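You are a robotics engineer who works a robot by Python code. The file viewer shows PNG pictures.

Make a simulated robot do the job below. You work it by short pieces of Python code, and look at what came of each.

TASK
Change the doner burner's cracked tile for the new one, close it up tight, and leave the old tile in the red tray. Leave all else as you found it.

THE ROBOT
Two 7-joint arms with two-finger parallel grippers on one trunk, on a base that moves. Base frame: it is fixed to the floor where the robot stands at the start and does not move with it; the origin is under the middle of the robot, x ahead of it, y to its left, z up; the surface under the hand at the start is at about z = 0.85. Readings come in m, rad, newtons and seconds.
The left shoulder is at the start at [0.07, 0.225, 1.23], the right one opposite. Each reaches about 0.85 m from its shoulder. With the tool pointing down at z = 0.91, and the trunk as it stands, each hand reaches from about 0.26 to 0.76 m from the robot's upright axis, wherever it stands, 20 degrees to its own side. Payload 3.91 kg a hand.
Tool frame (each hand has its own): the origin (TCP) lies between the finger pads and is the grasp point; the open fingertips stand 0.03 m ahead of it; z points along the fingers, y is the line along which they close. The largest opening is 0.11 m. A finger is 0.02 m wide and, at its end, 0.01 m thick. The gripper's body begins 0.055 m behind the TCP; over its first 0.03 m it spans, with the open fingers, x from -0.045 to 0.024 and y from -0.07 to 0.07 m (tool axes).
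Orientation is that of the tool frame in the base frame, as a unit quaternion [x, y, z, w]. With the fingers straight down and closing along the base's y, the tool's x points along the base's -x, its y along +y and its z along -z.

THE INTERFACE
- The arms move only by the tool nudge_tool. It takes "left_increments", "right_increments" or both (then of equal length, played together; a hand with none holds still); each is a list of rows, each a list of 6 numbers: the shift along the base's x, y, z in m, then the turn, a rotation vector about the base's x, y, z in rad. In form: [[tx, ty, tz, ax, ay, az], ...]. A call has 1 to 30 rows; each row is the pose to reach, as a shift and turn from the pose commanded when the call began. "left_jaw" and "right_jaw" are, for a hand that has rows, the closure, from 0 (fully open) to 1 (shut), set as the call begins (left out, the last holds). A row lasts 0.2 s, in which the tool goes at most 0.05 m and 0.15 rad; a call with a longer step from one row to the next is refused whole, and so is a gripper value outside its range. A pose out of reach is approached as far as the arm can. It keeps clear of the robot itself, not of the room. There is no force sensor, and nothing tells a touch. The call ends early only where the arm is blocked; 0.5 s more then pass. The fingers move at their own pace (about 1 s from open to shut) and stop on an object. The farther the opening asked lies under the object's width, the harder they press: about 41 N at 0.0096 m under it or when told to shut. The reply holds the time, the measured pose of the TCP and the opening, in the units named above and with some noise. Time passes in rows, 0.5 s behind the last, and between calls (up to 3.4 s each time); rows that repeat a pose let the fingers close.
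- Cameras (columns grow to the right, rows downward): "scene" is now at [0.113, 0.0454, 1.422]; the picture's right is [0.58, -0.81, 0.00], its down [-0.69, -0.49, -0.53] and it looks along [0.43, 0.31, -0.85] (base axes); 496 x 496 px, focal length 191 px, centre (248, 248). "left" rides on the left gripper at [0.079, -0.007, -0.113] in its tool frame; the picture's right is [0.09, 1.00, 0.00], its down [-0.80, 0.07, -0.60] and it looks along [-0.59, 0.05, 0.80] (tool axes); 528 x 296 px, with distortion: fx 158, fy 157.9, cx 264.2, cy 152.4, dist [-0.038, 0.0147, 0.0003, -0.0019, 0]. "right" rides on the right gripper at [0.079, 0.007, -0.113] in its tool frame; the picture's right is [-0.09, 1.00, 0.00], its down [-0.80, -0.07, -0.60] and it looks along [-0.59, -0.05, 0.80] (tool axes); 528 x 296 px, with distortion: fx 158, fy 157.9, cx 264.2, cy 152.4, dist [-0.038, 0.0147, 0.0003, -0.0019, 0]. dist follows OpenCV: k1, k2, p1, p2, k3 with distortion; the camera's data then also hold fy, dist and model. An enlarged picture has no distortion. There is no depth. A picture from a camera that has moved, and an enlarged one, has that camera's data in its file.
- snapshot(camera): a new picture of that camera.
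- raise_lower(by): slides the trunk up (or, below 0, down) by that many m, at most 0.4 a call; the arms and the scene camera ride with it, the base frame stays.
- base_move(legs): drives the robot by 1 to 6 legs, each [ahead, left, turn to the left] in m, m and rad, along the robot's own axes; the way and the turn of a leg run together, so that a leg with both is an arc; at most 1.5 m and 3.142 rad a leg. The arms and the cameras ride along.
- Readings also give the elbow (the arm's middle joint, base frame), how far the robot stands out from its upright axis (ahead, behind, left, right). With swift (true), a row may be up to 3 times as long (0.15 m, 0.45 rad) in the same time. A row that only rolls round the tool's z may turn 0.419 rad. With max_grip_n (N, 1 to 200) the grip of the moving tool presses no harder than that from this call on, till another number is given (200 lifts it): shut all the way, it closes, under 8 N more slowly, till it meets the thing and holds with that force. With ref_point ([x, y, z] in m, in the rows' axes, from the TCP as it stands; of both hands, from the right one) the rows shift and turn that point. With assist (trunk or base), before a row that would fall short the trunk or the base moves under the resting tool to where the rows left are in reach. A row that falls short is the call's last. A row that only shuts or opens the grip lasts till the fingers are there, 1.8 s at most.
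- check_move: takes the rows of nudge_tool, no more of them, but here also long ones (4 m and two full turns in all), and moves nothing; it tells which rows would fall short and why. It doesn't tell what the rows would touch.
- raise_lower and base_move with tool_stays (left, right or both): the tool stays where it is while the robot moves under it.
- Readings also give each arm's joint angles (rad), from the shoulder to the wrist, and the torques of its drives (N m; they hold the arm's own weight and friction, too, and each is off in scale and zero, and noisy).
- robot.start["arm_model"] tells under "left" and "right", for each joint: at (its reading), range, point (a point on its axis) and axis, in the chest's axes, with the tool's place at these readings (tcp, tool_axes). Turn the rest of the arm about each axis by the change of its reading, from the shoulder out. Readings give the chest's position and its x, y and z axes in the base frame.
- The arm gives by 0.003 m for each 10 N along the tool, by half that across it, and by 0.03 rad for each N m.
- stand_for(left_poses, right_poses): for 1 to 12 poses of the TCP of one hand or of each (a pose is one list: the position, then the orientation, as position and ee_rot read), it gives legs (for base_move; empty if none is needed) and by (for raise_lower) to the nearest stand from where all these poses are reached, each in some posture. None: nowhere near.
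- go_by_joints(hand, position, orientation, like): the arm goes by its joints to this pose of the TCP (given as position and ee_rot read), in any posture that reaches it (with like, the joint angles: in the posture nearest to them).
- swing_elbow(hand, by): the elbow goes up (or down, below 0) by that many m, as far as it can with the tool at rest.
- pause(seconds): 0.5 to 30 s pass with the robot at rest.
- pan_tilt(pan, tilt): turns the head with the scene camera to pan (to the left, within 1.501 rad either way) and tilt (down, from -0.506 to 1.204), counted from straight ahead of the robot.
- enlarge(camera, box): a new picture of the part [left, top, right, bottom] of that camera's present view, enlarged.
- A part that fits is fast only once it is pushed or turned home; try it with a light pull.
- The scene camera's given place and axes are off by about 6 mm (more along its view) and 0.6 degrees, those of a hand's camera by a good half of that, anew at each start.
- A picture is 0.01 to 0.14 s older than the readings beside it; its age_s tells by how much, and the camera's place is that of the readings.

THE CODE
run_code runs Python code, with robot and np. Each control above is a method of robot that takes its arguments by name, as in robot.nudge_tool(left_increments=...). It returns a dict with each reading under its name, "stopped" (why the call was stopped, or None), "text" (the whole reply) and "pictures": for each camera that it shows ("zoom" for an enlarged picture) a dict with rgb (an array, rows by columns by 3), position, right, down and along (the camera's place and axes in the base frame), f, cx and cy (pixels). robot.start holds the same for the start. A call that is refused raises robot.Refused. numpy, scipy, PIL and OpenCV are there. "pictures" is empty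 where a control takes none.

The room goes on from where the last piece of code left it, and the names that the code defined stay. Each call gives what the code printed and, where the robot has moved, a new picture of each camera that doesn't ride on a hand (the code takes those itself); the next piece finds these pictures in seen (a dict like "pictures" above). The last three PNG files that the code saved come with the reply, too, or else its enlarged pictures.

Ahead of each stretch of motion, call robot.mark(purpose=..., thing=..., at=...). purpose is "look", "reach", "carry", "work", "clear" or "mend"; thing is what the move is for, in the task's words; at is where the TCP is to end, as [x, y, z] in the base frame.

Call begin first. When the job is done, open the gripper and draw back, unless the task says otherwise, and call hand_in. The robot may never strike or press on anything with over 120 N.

Request:
begin()

```text
The code runs in /workdir/runs/start0.
time: 0.0
left_position: [0.3247, 0.4592, 1.1375]
left_ee_rot: [0.0, 1.0, -0.001, -0.002]
left_opening: 0.1098
left_joint angles: [0.353, 2.215, -0.209, 2.028, -1.463, 0.623, 1.878]
left_joint torques: [5.7, 11.18, 6.98, -3.37, -0.01, 0.03, 0.08]
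left_elbow: [0.0278, 0.4653, 1.4017]
right_position: [0.4428, 0.0288, 1.1353]
right_ee_rot: [0.0, 1.0, -0.001, -0.001]
right_opening: 0.1104
right_joint angles: [2.56, 0.012, -2.204, 1.689, -0.826, 0.913, -3.005]
right_joint torques: [11.85, 6.27, 4.52, -6.48, 0.25, 0.02, -0.08]
right_elbow: [0.2452, -0.2144, 1.4735]
trunk travel left (down, up): [-0.725, 0.215]
robot x, y, heading: [0.0016, -0.0018, -0.0]
stands out: [0.489, 0.265, 0.546, 0.289]
chest position: [0.003, 0.002, 1.2294]
chest axes: [[1.0, 0.0, -0.0029], [0.0, 1.0, -0.0021], [0.0029, 0.0021, 1.0]]
head pan, tilt: [0.625, 1.004]
at 0 s; pictures: scene
```

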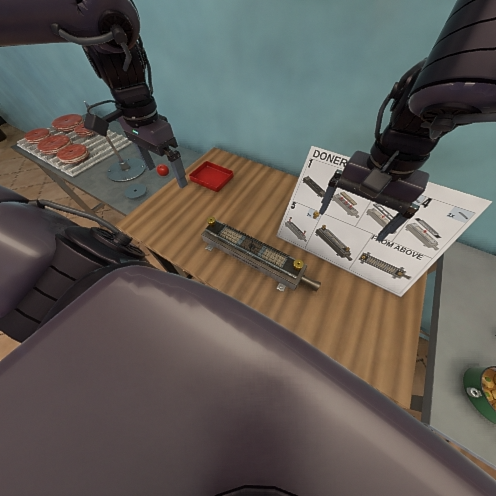

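```python
from PIL import Image
import cv2, os
print(robot.start.keys())
def save(p,name,scale=1):
    im=Image.fromarray(np.asarray(p['rgb']).astype(np.uint8))
    if scale!=1: im=im.resize((int(im.width*scale),int(im.height*scale)),Image.LANCZOS)
    im.save(name)
r=robot.enlarge(camera='scene',box=[270,130,500,310]); z1=r['pictures']['zoom']; save(z1,'a.png')
print({k:v for k,v in z1.items() if k!='rgb'}, z1['rgb'].shape)
r=robot.enlarge(camera='scene',box=[190,190,330,320]); z2=r['pictures']['zoom']; save(z2,'b.png')
r=robot.snapshot(camera='right'); p=r['pictures']['right']; save(p,'c.png',2)
print({k:v for k,v in p.items() if k!='rgb'})
```

```text
dict_keys(['stopped', 'text', 'time', 'left_position', 'left_ee_rot', 'left_opening', 'left_joint angles', 'left_joint torques', 'left_elbow', 'right_position', 'right_ee_rot', 'right_opening', 'right_joint angles', 'right_joint torques', 'right_elbow', 'trunk travel left (down, up)', 'robot x, y, heading', 'stands out', 'chest position', 'chest axes', 'head pan, tilt', 'pictures', 'arm_model'])
Traceback (most recent call last):
  File "code1", line 9, in <module>
    r=robot.enlarge(camera='scene',box=[270,130,500,310]); z1=r['pictures']['zoom']; save(z1,'a.png')
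Refused: 500 is not a number from 0 to 496
at 0 s; pictures: none, as the robot has not moved
```

```python
r=robot.enlarge(camera='scene',box=[270,130,496,310]); z1=r['pictures']['zoom']; save(z1,'a.png')
print({k:v for k,v in z1.items() if k!='rgb'}, z1['rgb'].shape)
r=robot.enlarge(camera='scene',box=[190,190,330,320]); z2=r['pictures']['zoom']; save(z2,'b.png')
r=robot.snapshot(camera='right'); p=r['pictures']['right']; save(p,'c.png',2)
print({k:v for k,v in p.items() if k!='rgb'})
```

```text
{'position': array([0.113 , 0.0454, 1.422 ]), 'right': array([ 0.5844, -0.8115,  0.    ]), 'down': array([-0.6858, -0.4939, -0.5346]), 'along': array([ 0.4338,  0.3124, -0.8451]), 'f': 418.3, 'cx': -48.3, 'cy': 309.5, 'age_s': 0.047} (496, 496, 3)
{'position': array([0.3649, 0.0349, 1.2489]), 'right': array([ 0.0899,  0.9959, -0.0026]), 'down': array([ 0.8016, -0.0708,  0.5936]), 'along': array([ 0.5911, -0.0554, -0.8048]), 'f': 158.0, 'cx': 264.2, 'cy': 152.4, 'fy': 157.9, 'dist': array([-0.038 ,  0.0147,  0.0003, -0.0019,  0.    ]), 'model': 'radial', 'age_s': 0.037}
at 0 s; pictures: a.png, b.png, c.png
```

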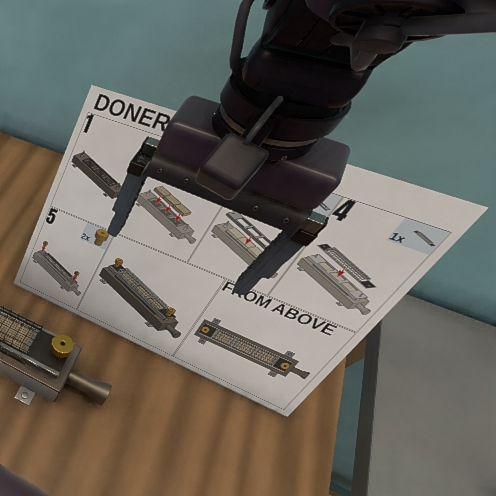

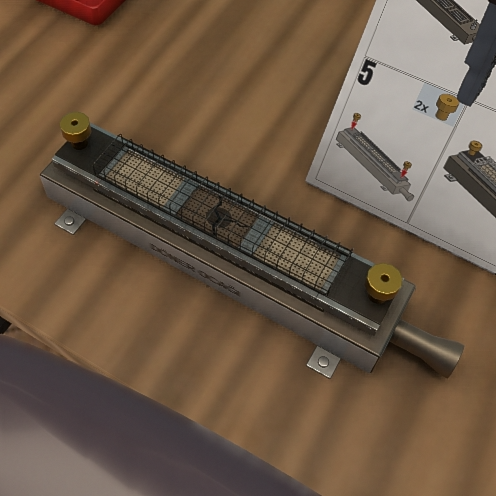

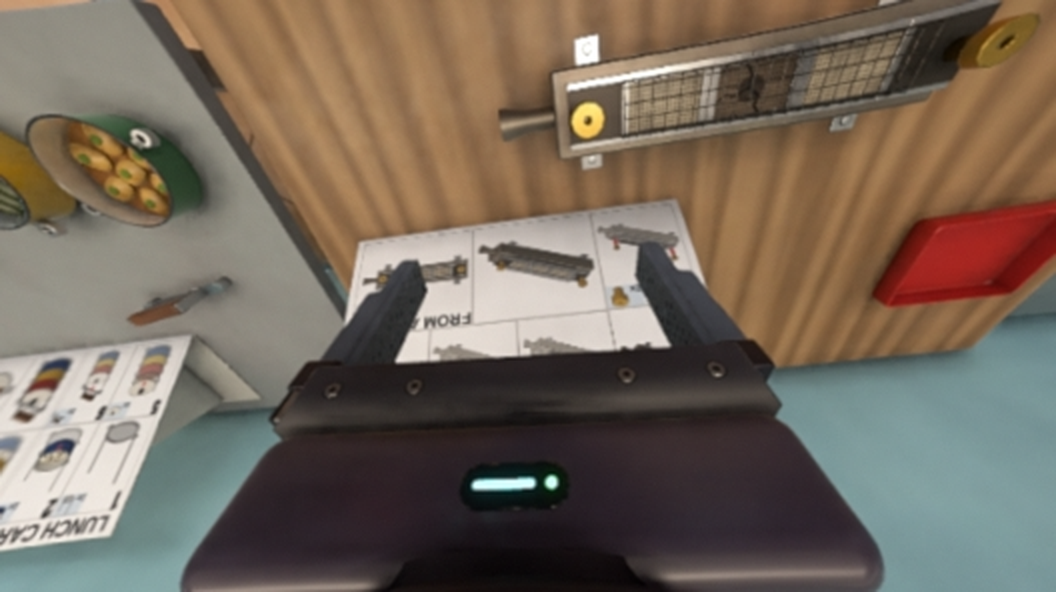

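```python
r=robot.snapshot(camera='left'); p=r['pictures']['left']; save(p,'c.png',2)
print({k:v for k,v in p.items() if k!='rgb'})
r=robot.enlarge(camera='scene',box=[280,160,380,260]); save(r['pictures']['zoom'],'a.png',2)
r=robot.enlarge(camera='scene',box=[355,190,465,300]); save(r['pictures']['zoom'],'b.png',2)
```

```text
{'position': array([0.2474, 0.4539, 1.2488]), 'right': array([-0.0872,  0.9962, -0.0017]), 'down': array([0.8014, 0.0711, 0.594 ]), 'along': array([ 0.5918,  0.0505, -0.8045]), 'f': 158.0, 'cx': 264.2, 'cy': 152.4, 'fy': 157.9, 'dist': array([-0.038 ,  0.0147,  0.0003, -0.0019,  0.    ]), 'model': 'radial', 'age_s': 0.03}
at 0 s; pictures: c.png, a.png, b.png
```

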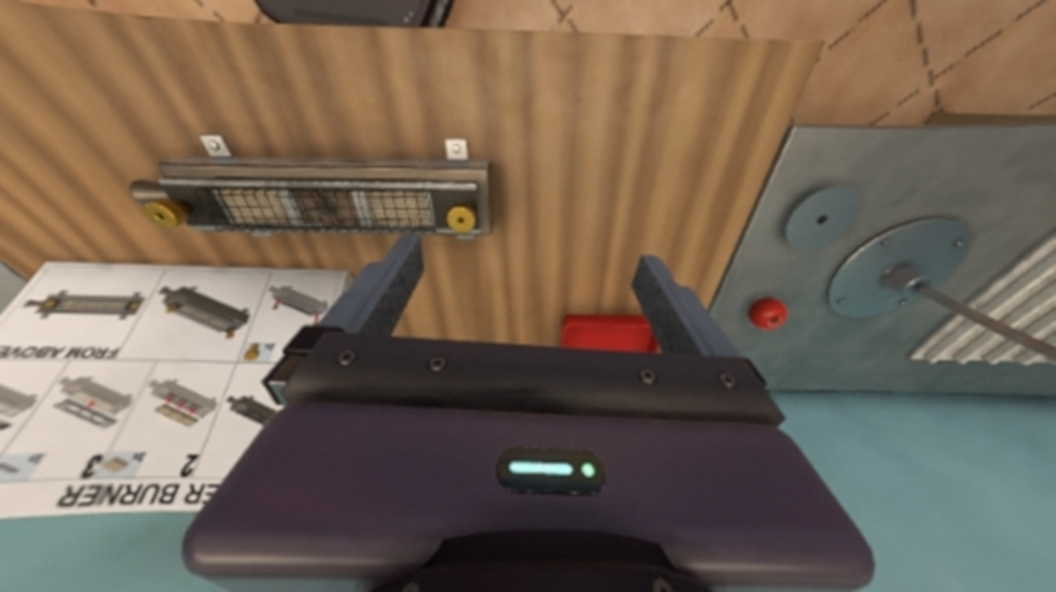

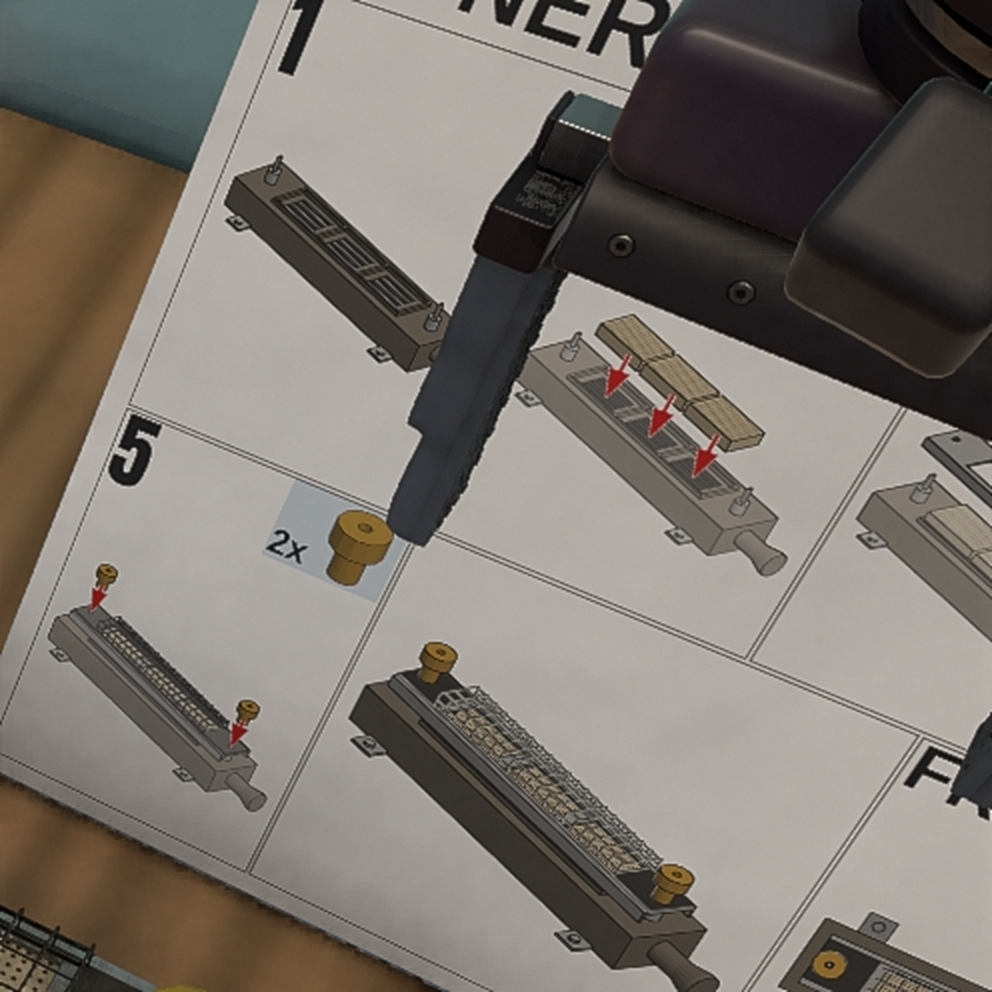

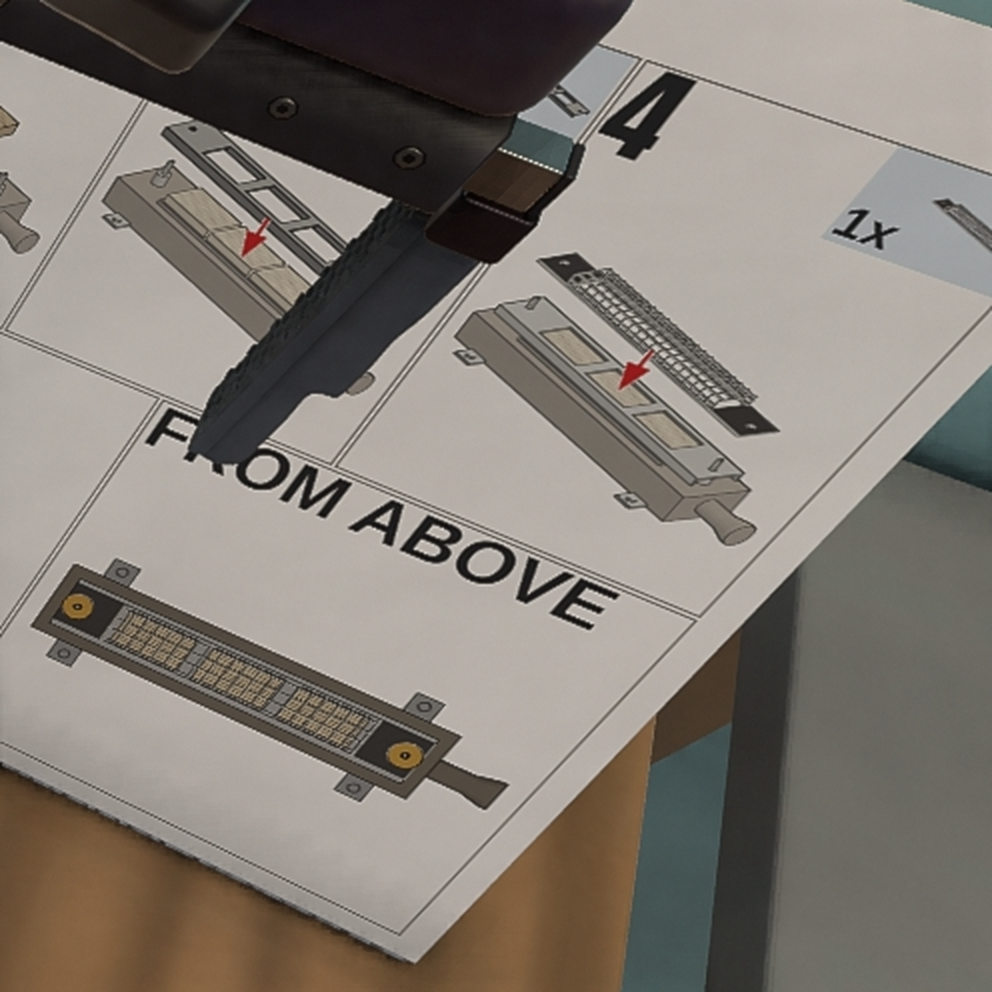

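```python
r=robot.enlarge(camera='scene',box=[110,130,270,290]); save(r['pictures']['zoom'],'a.png',2)
r=robot.enlarge(camera='scene',box=[280,270,496,486]); save(r['pictures']['zoom'],'b.png',1.5)
r=robot.enlarge(camera='left',box=[0,80,180,260]); save(r['pictures']['zoom'],'c.png',2)
```

```text
at 0 s; pictures: a.png, b.png, c.png
```

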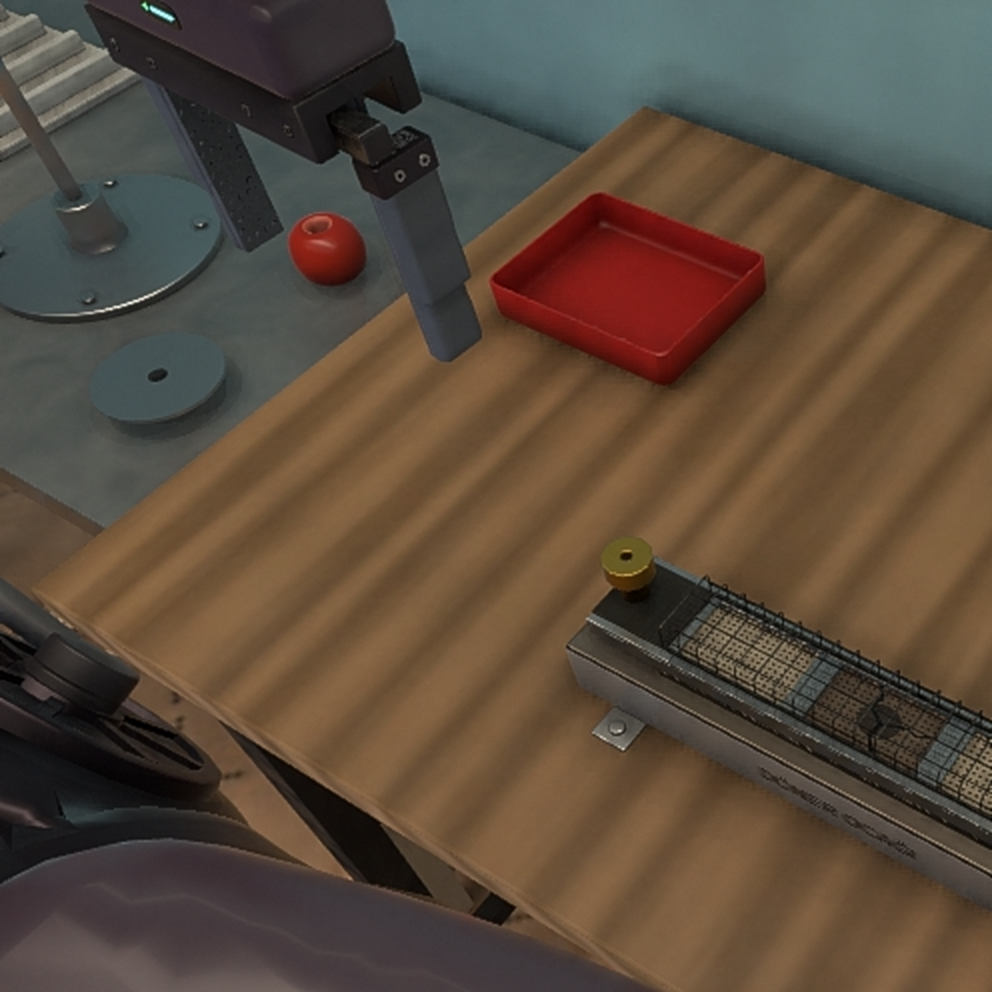

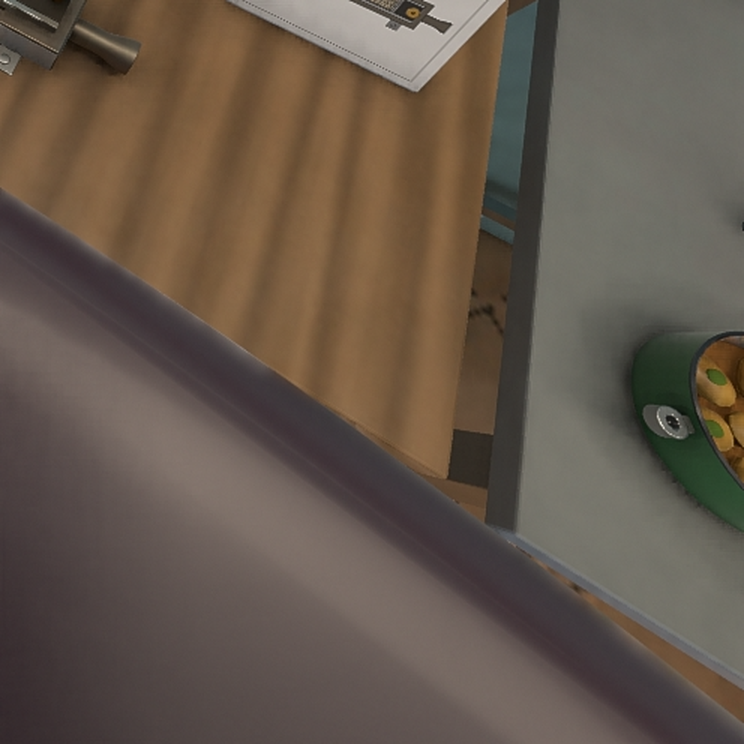

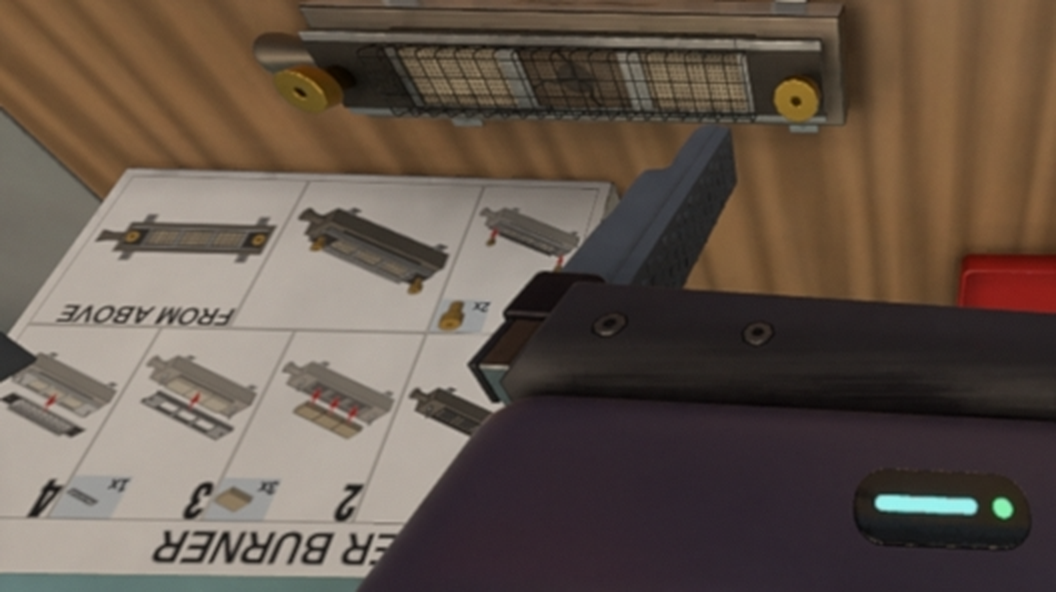

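```python
r=robot.enlarge(camera='scene',box=[0,70,180,250]); save(r['pictures']['zoom'],'a.png',2)
r=robot.enlarge(camera='right',box=[0,0,264,150]); save(r['pictures']['zoom'],'b.png',2)
r=robot.enlarge(camera='right',box=[240,0,528,170]); save(r['pictures']['zoom'],'c.png',2)
```

```text
at 0 s; pictures: a.png, b.png, c.png
```

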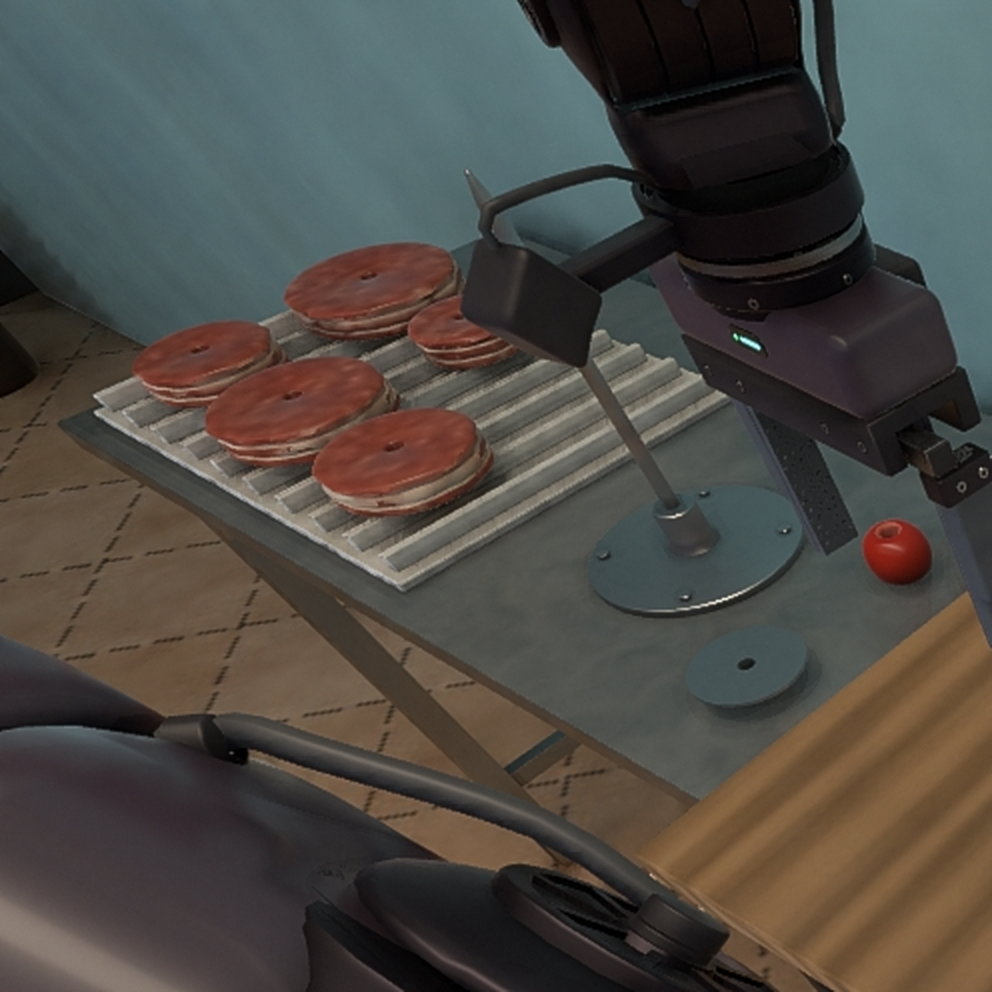

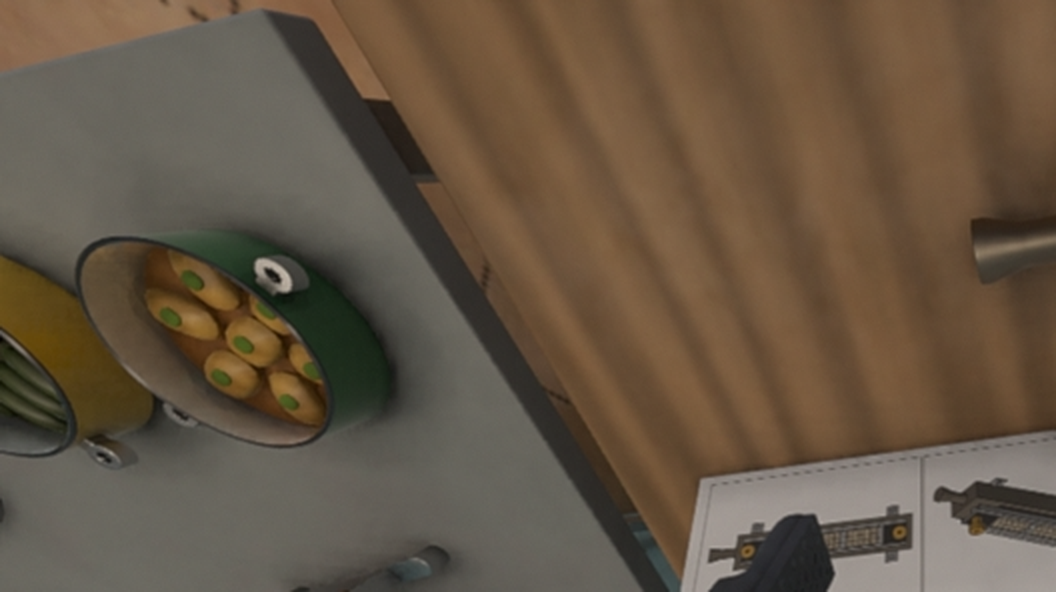

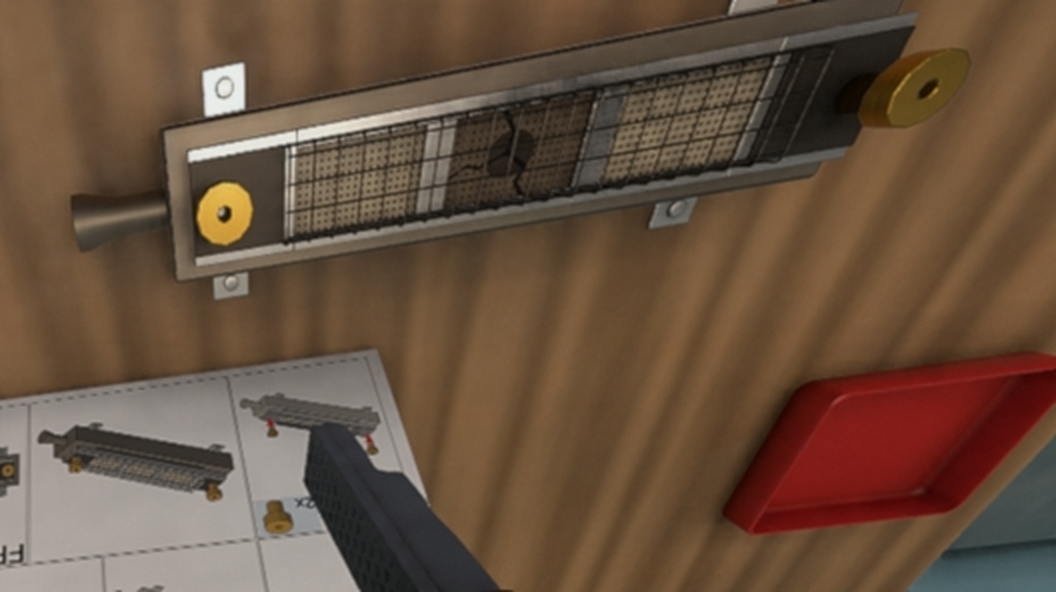

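```python
robot.mark(purpose='look',thing='new tile',at=[0.4428,0.0288,1.1353])
r=robot.pan_tilt(pan=-0.9,tilt=0.6)
print(r['text'])
r=robot.snapshot(camera='scene'); sc1=r['pictures']['scene']; save(sc1,'a.png',2)
```

```text
time: 2.0
left_position: [0.3244, 0.4592, 1.1375]
left_ee_rot: [0.0, 1.0, -0.001, -0.002]
left_opening: 0.1098
left_joint angles: [0.353, 2.215, -0.209, 2.026, -1.464, 0.625, 1.878]
left_joint torques: [5.8, 11.23, 7.18, -3.46, -0.02, 0.04, 0.07]
left_elbow: [0.0288, 0.4653, 1.4036]
right_position: [0.4429, 0.029, 1.1349]
right_ee_rot: [0.0, 1.0, -0.001, -0.001]
right_opening: 0.1104
right_joint angles: [2.56, 0.01, -2.206, 1.688, -0.826, 0.915, -3.005]
right_joint torques: [12.17, 5.96, 4.81, -6.33, 0.17, -0.03, -0.1]
right_elbow: [0.2431, -0.2108, 1.4734]
trunk travel left (down, up): [-0.725, 0.215]
robot x, y, heading: [0.0016, -0.0018, -0.0]
stands out: [0.489, 0.265, 0.545, 0.289]
chest position: [0.003, 0.0019, 1.2294]
chest axes: [[1.0, 0.0, -0.0029], [0.0, 1.0, -0.002], [0.0029, 0.002, 1.0]]
head pan, tilt: [-0.899, 0.6]
at 2 s; pictures: scene, a.png
```

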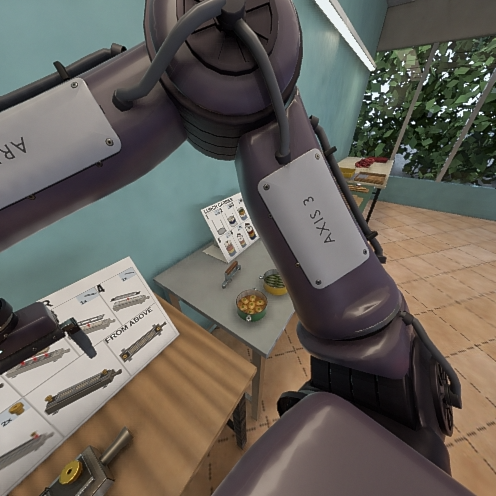

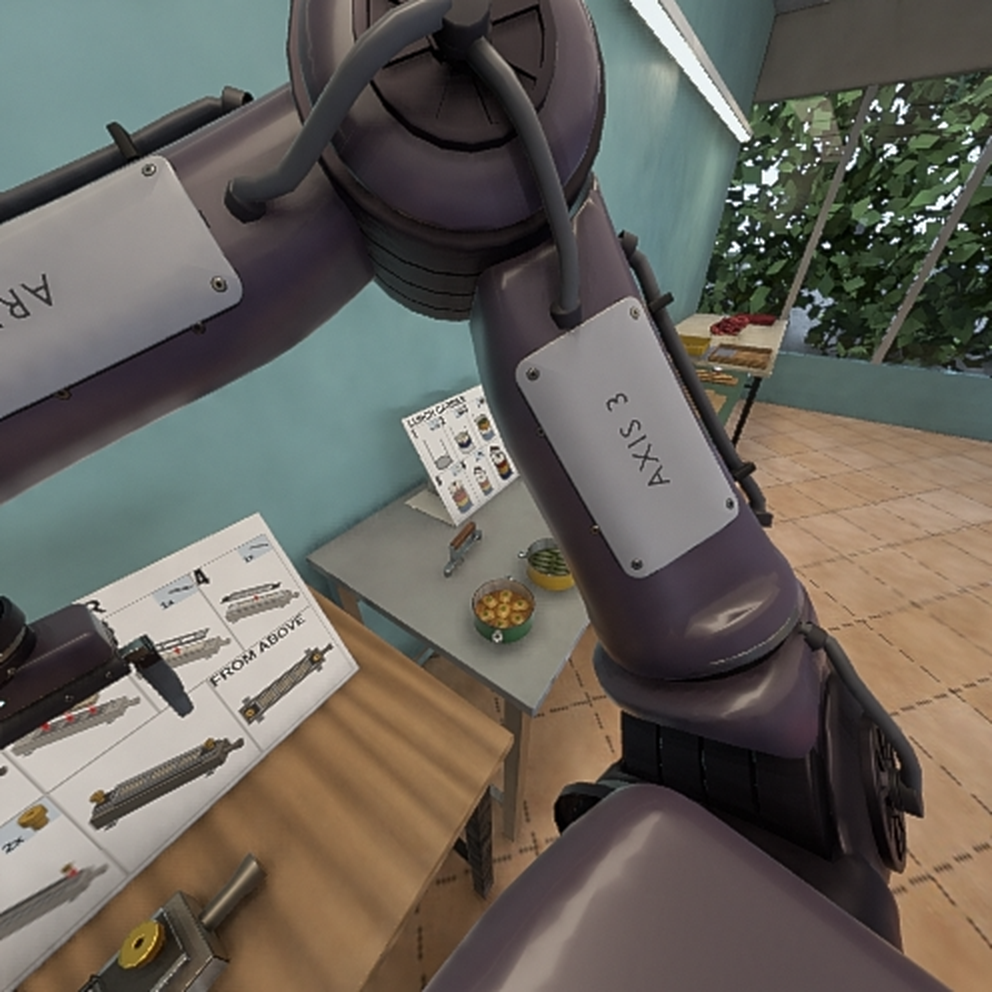

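```python
r=robot.enlarge(camera='scene',box=[325,140,405,220]); save(r['pictures']['zoom'],'b.png',1.5)
r=robot.enlarge(camera='scene',box=[150,190,320,360]); save(r['pictures']['zoom'],'c.png',1.5)
r=robot.pan_tilt(pan=1.45,tilt=0.55)
r=robot.snapshot(camera='scene'); sc2=r['pictures']['scene']; save(sc2,'a.png',2)
```

```text
at 5 s; pictures: scene, b.png, c.png, a.png
```

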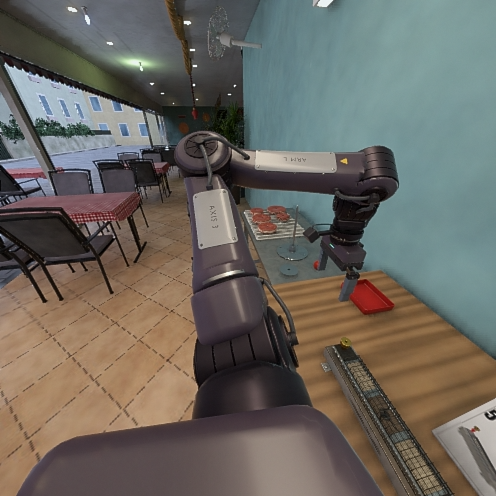

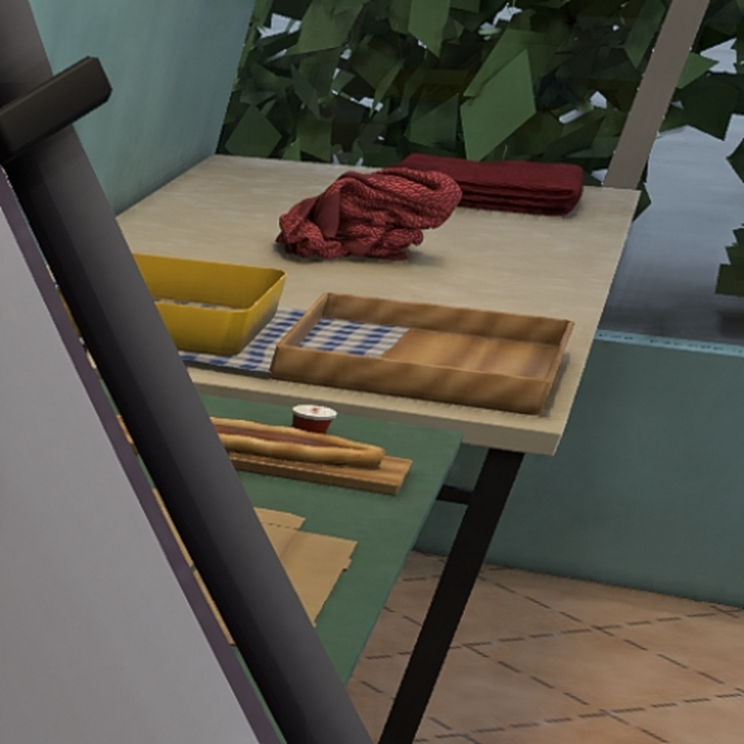

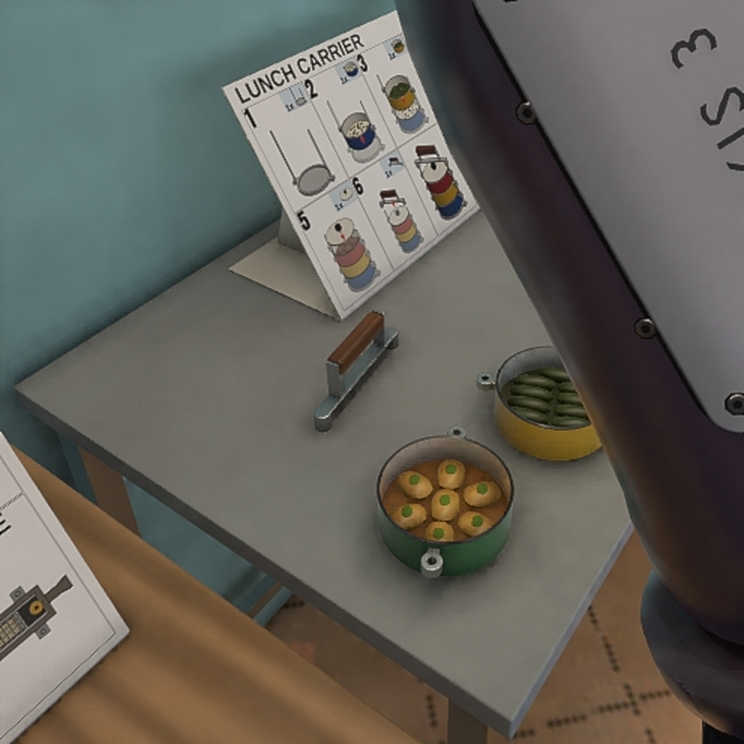

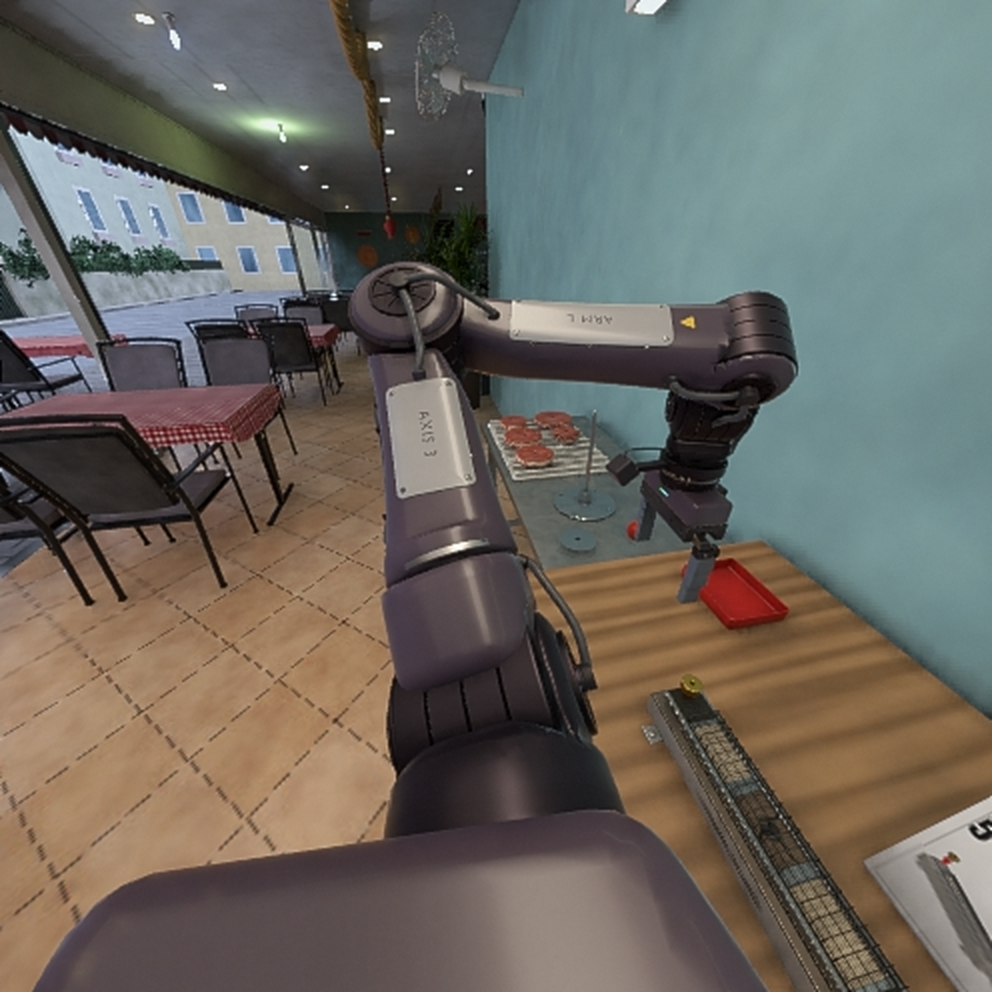

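```python
r=robot.pan_tilt(pan=0.45,tilt=0.85)
def proj(p,P):
    P=np.asarray(P,float); d=P-np.asarray(p['position'])
    z=d@np.asarray(p['along']); x=(d@np.asarray(p['right']))/z; y=(d@np.asarray(p['down']))/z
    if 'dist' in p and p['dist'] is not None:
        k1,k2,p1,p2,k3=p['dist']; r2=x*x+y*y; rad=1+k1*r2+k2*r2**2+k3*r2**3
        x,y=x*rad+2*p1*x*y+p2*(r2+2*x*x), y*rad+p1*(r2+2*y*y)+2*p2*x*y
    u=p['f']*x+p['cx']; v=p.get('fy',p['f'])*y+p['cy']
    u=np.where(z>0,u,-1e4)
    return np.stack([u,v],-1)
def ray(p,u,v):
    if 'dist' in p and p['dist'] is not None:
        K=np.array([[p['f'],0,p['cx']],[0,p.get('fy',p['f']),p['cy']],[0,0,1]],float)
        x,y=cv2.undistortPoints(np.array([[[u,v]]],float),K,np.asarray(p['dist'],float))[0,0]
    else: x=(u-p['cx'])/p['f']; y=(v-p['cy'])/p['f']
    d=x*np.asarray(p['right'])+y*np.asarray(p['down'])+np.asarray(p['along'])
    return np.asarray(p['position'],float),d/np.linalg.norm(d)
def onz(p,u,v,z):
    o,d=ray(p,u,v); return o+d*(z-o[2])/d[2]
def tri(obs):
    A=np.zeros((3,3));b=np.zeros(3);R=[]
    for p,u,v in obs:
        o,d=ray(p,u,v); M=np.eye(3)-np.outer(d,d); A+=M; b+=M@o; R.append((o,M))
    X=np.linalg.solve(A,b)
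    return X,[float(np.linalg.norm(M@(X-o))) for o,M in R]
def ortho(p,z,xr,yr,res,grid=None):
    xs=np.arange(xr[1],xr[0],-res); ys=np.arange(yr[1],yr[0],-res)
    X,Y=np.meshgrid(xs,ys,indexing='ij'); P=np.stack([X,Y,np.full_like(X,z)],-1)
    uv=(proj(p,P)-0.5).astype(np.float32)
    im=cv2.remap(np.asarray(p['rgb']).astype(np.uint8),uv[...,0],uv[...,1],cv2.INTER_CUBIC)
    if grid:
        im=im.copy()
        for x in np.arange(np.ceil(xr[0]/grid)*grid,xr[1],grid):
            i=int(round((xr[1]-x)/res)); cv2.line(im,(0,i),(12,i),(0,255,255),1); cv2.putText(im,f'{x:.3f}'.rstrip('0'),(14,i+4),0,0.4,(0,255,255),1)
        for y in np.arange(np.ceil(yr[0]/grid)*grid,yr[1],grid):
            j=int(round((yr[1]-y)/res)); cv2.line(im,(j,0),(j,12),(0,255,255),1); cv2.putText(im,f'{y:.3f}'.rstrip('0'),(j-14,24),0,0.4,(0,255,255),1)
    return im
def snap(c): return robot.snapshot(camera=c)['pictures'][c]
def zoom(c,box): return robot.enlarge(camera=c,box=[int(b) for b in box])['pictures']['zoom']
S=snap('scene');L=snap('left');Rr=snap('right')
ims=[ortho(p,0.85,(0.1,0.95),(-0.4,0.9),0.002,0.1) for p in (S,sc1,L,Rr)]
Image.fromarray(np.vstack([np.hstack(ims[:2]),np.hstack(ims[2:])])).save('a.png')
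save(S,'b.png',2)
```

```text
at 6 s; pictures: scene, a.png, b.png
```

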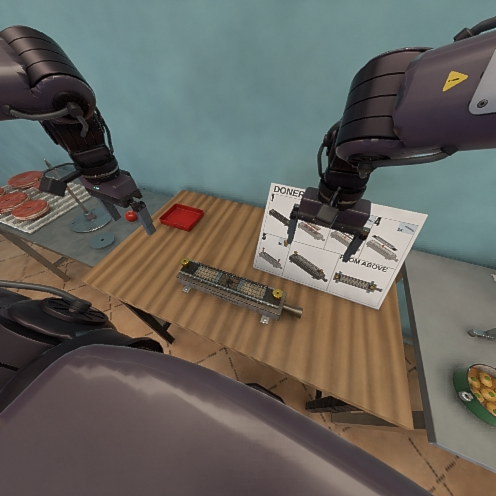

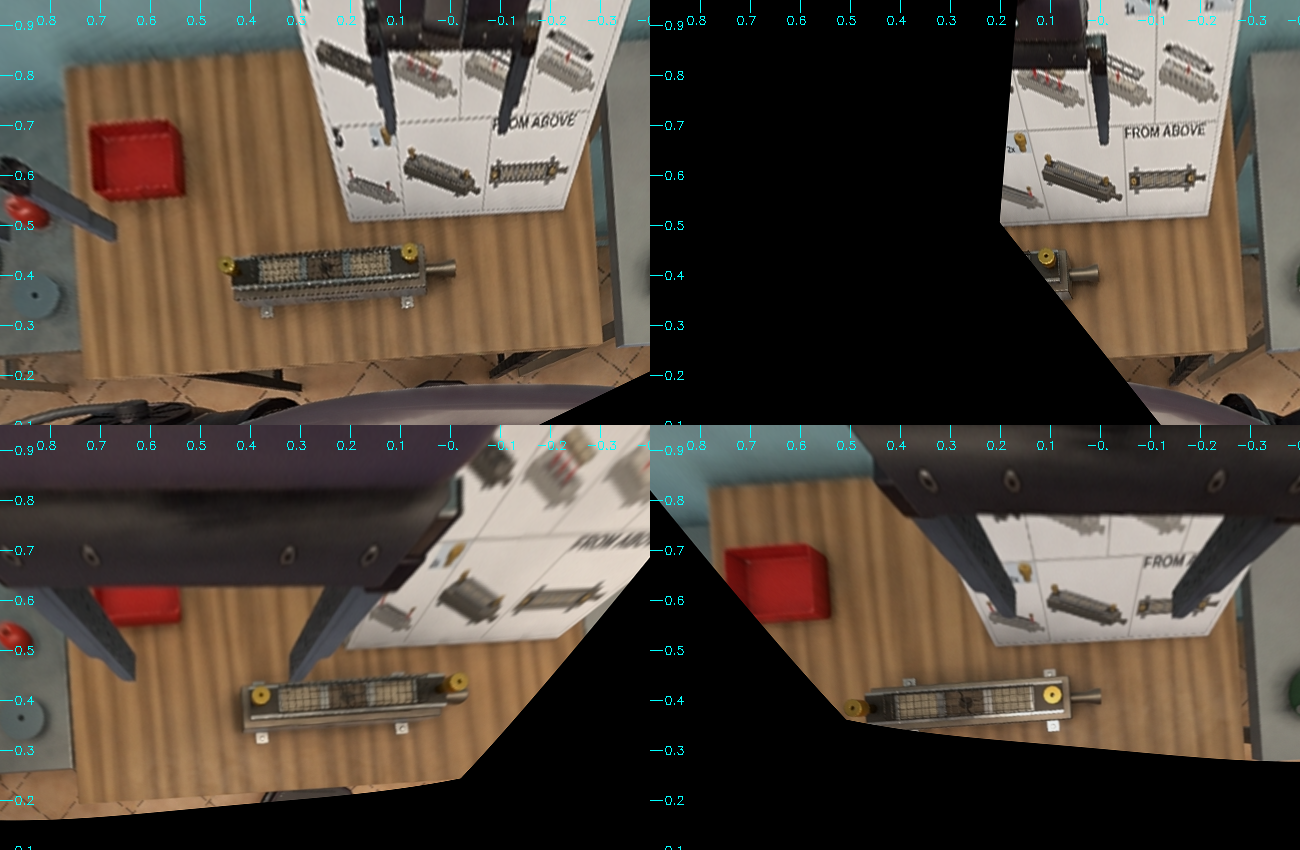

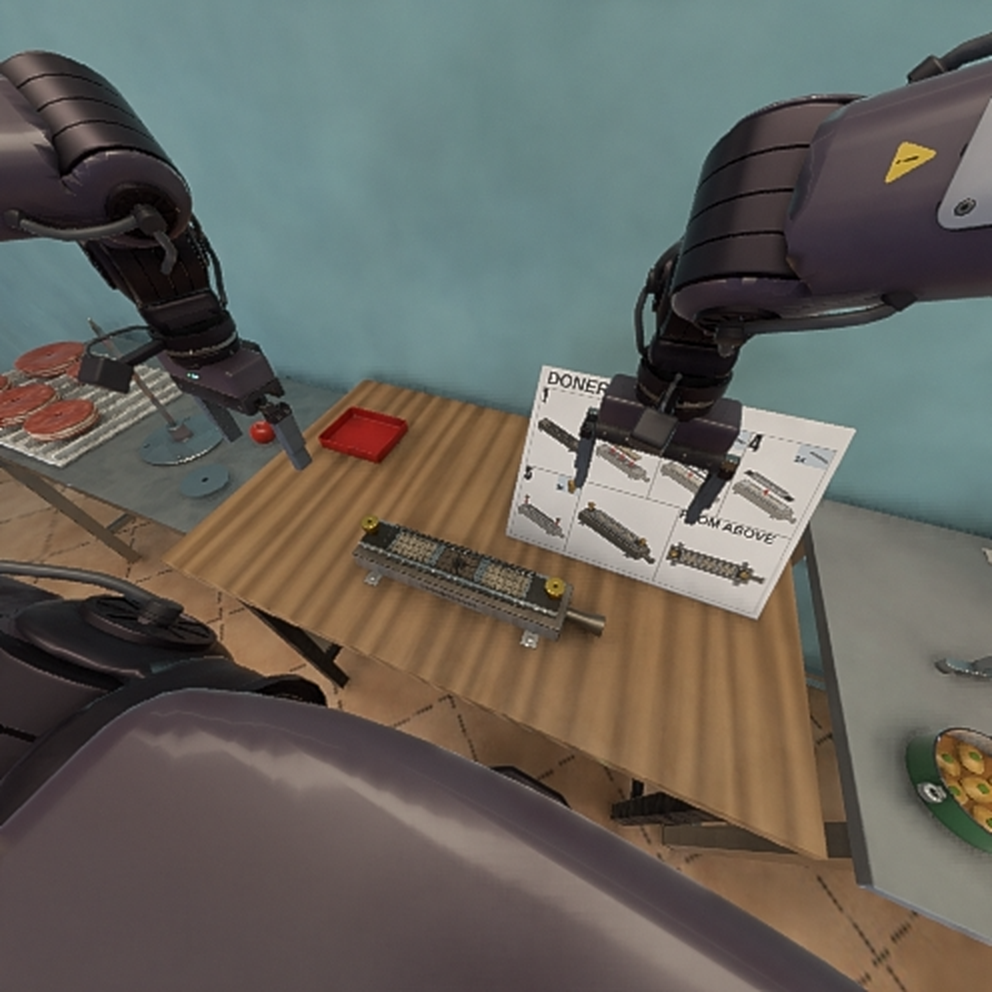

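```python
from scipy.spatial.transform import Rotation as Rot
bl=onz(S,253.5,267.5,0.85); br=onz(S,378.5,309,0.85); print(bl,br)
e=(bl-br)/np.linalg.norm(bl-br)
for (u,v),b in (((271.5,183),bl),((427.5,214.5),br)):
    o,d=ray(S,u,v); t=((b-o)@e)/(d@e); print(o+t*d)
zs=zoom('scene',[170,225,310,365]); save(zs,'a.png',2)
zl=zoom('left',[60,50,260,162]); save(zl,'b.png',2)
zr=zoom('right',[240,0,528,162]); save(zr,'c.png',2)
```

```text
[0.50832869 0.19887839 0.85      ] [ 0.53510914 -0.22589313  0.85      ]
[0.64655633 0.20759319 1.12047426]
[ 0.69218134 -0.21599024  1.11254981]
at 6 s; pictures: a.png, b.png, c.png
```

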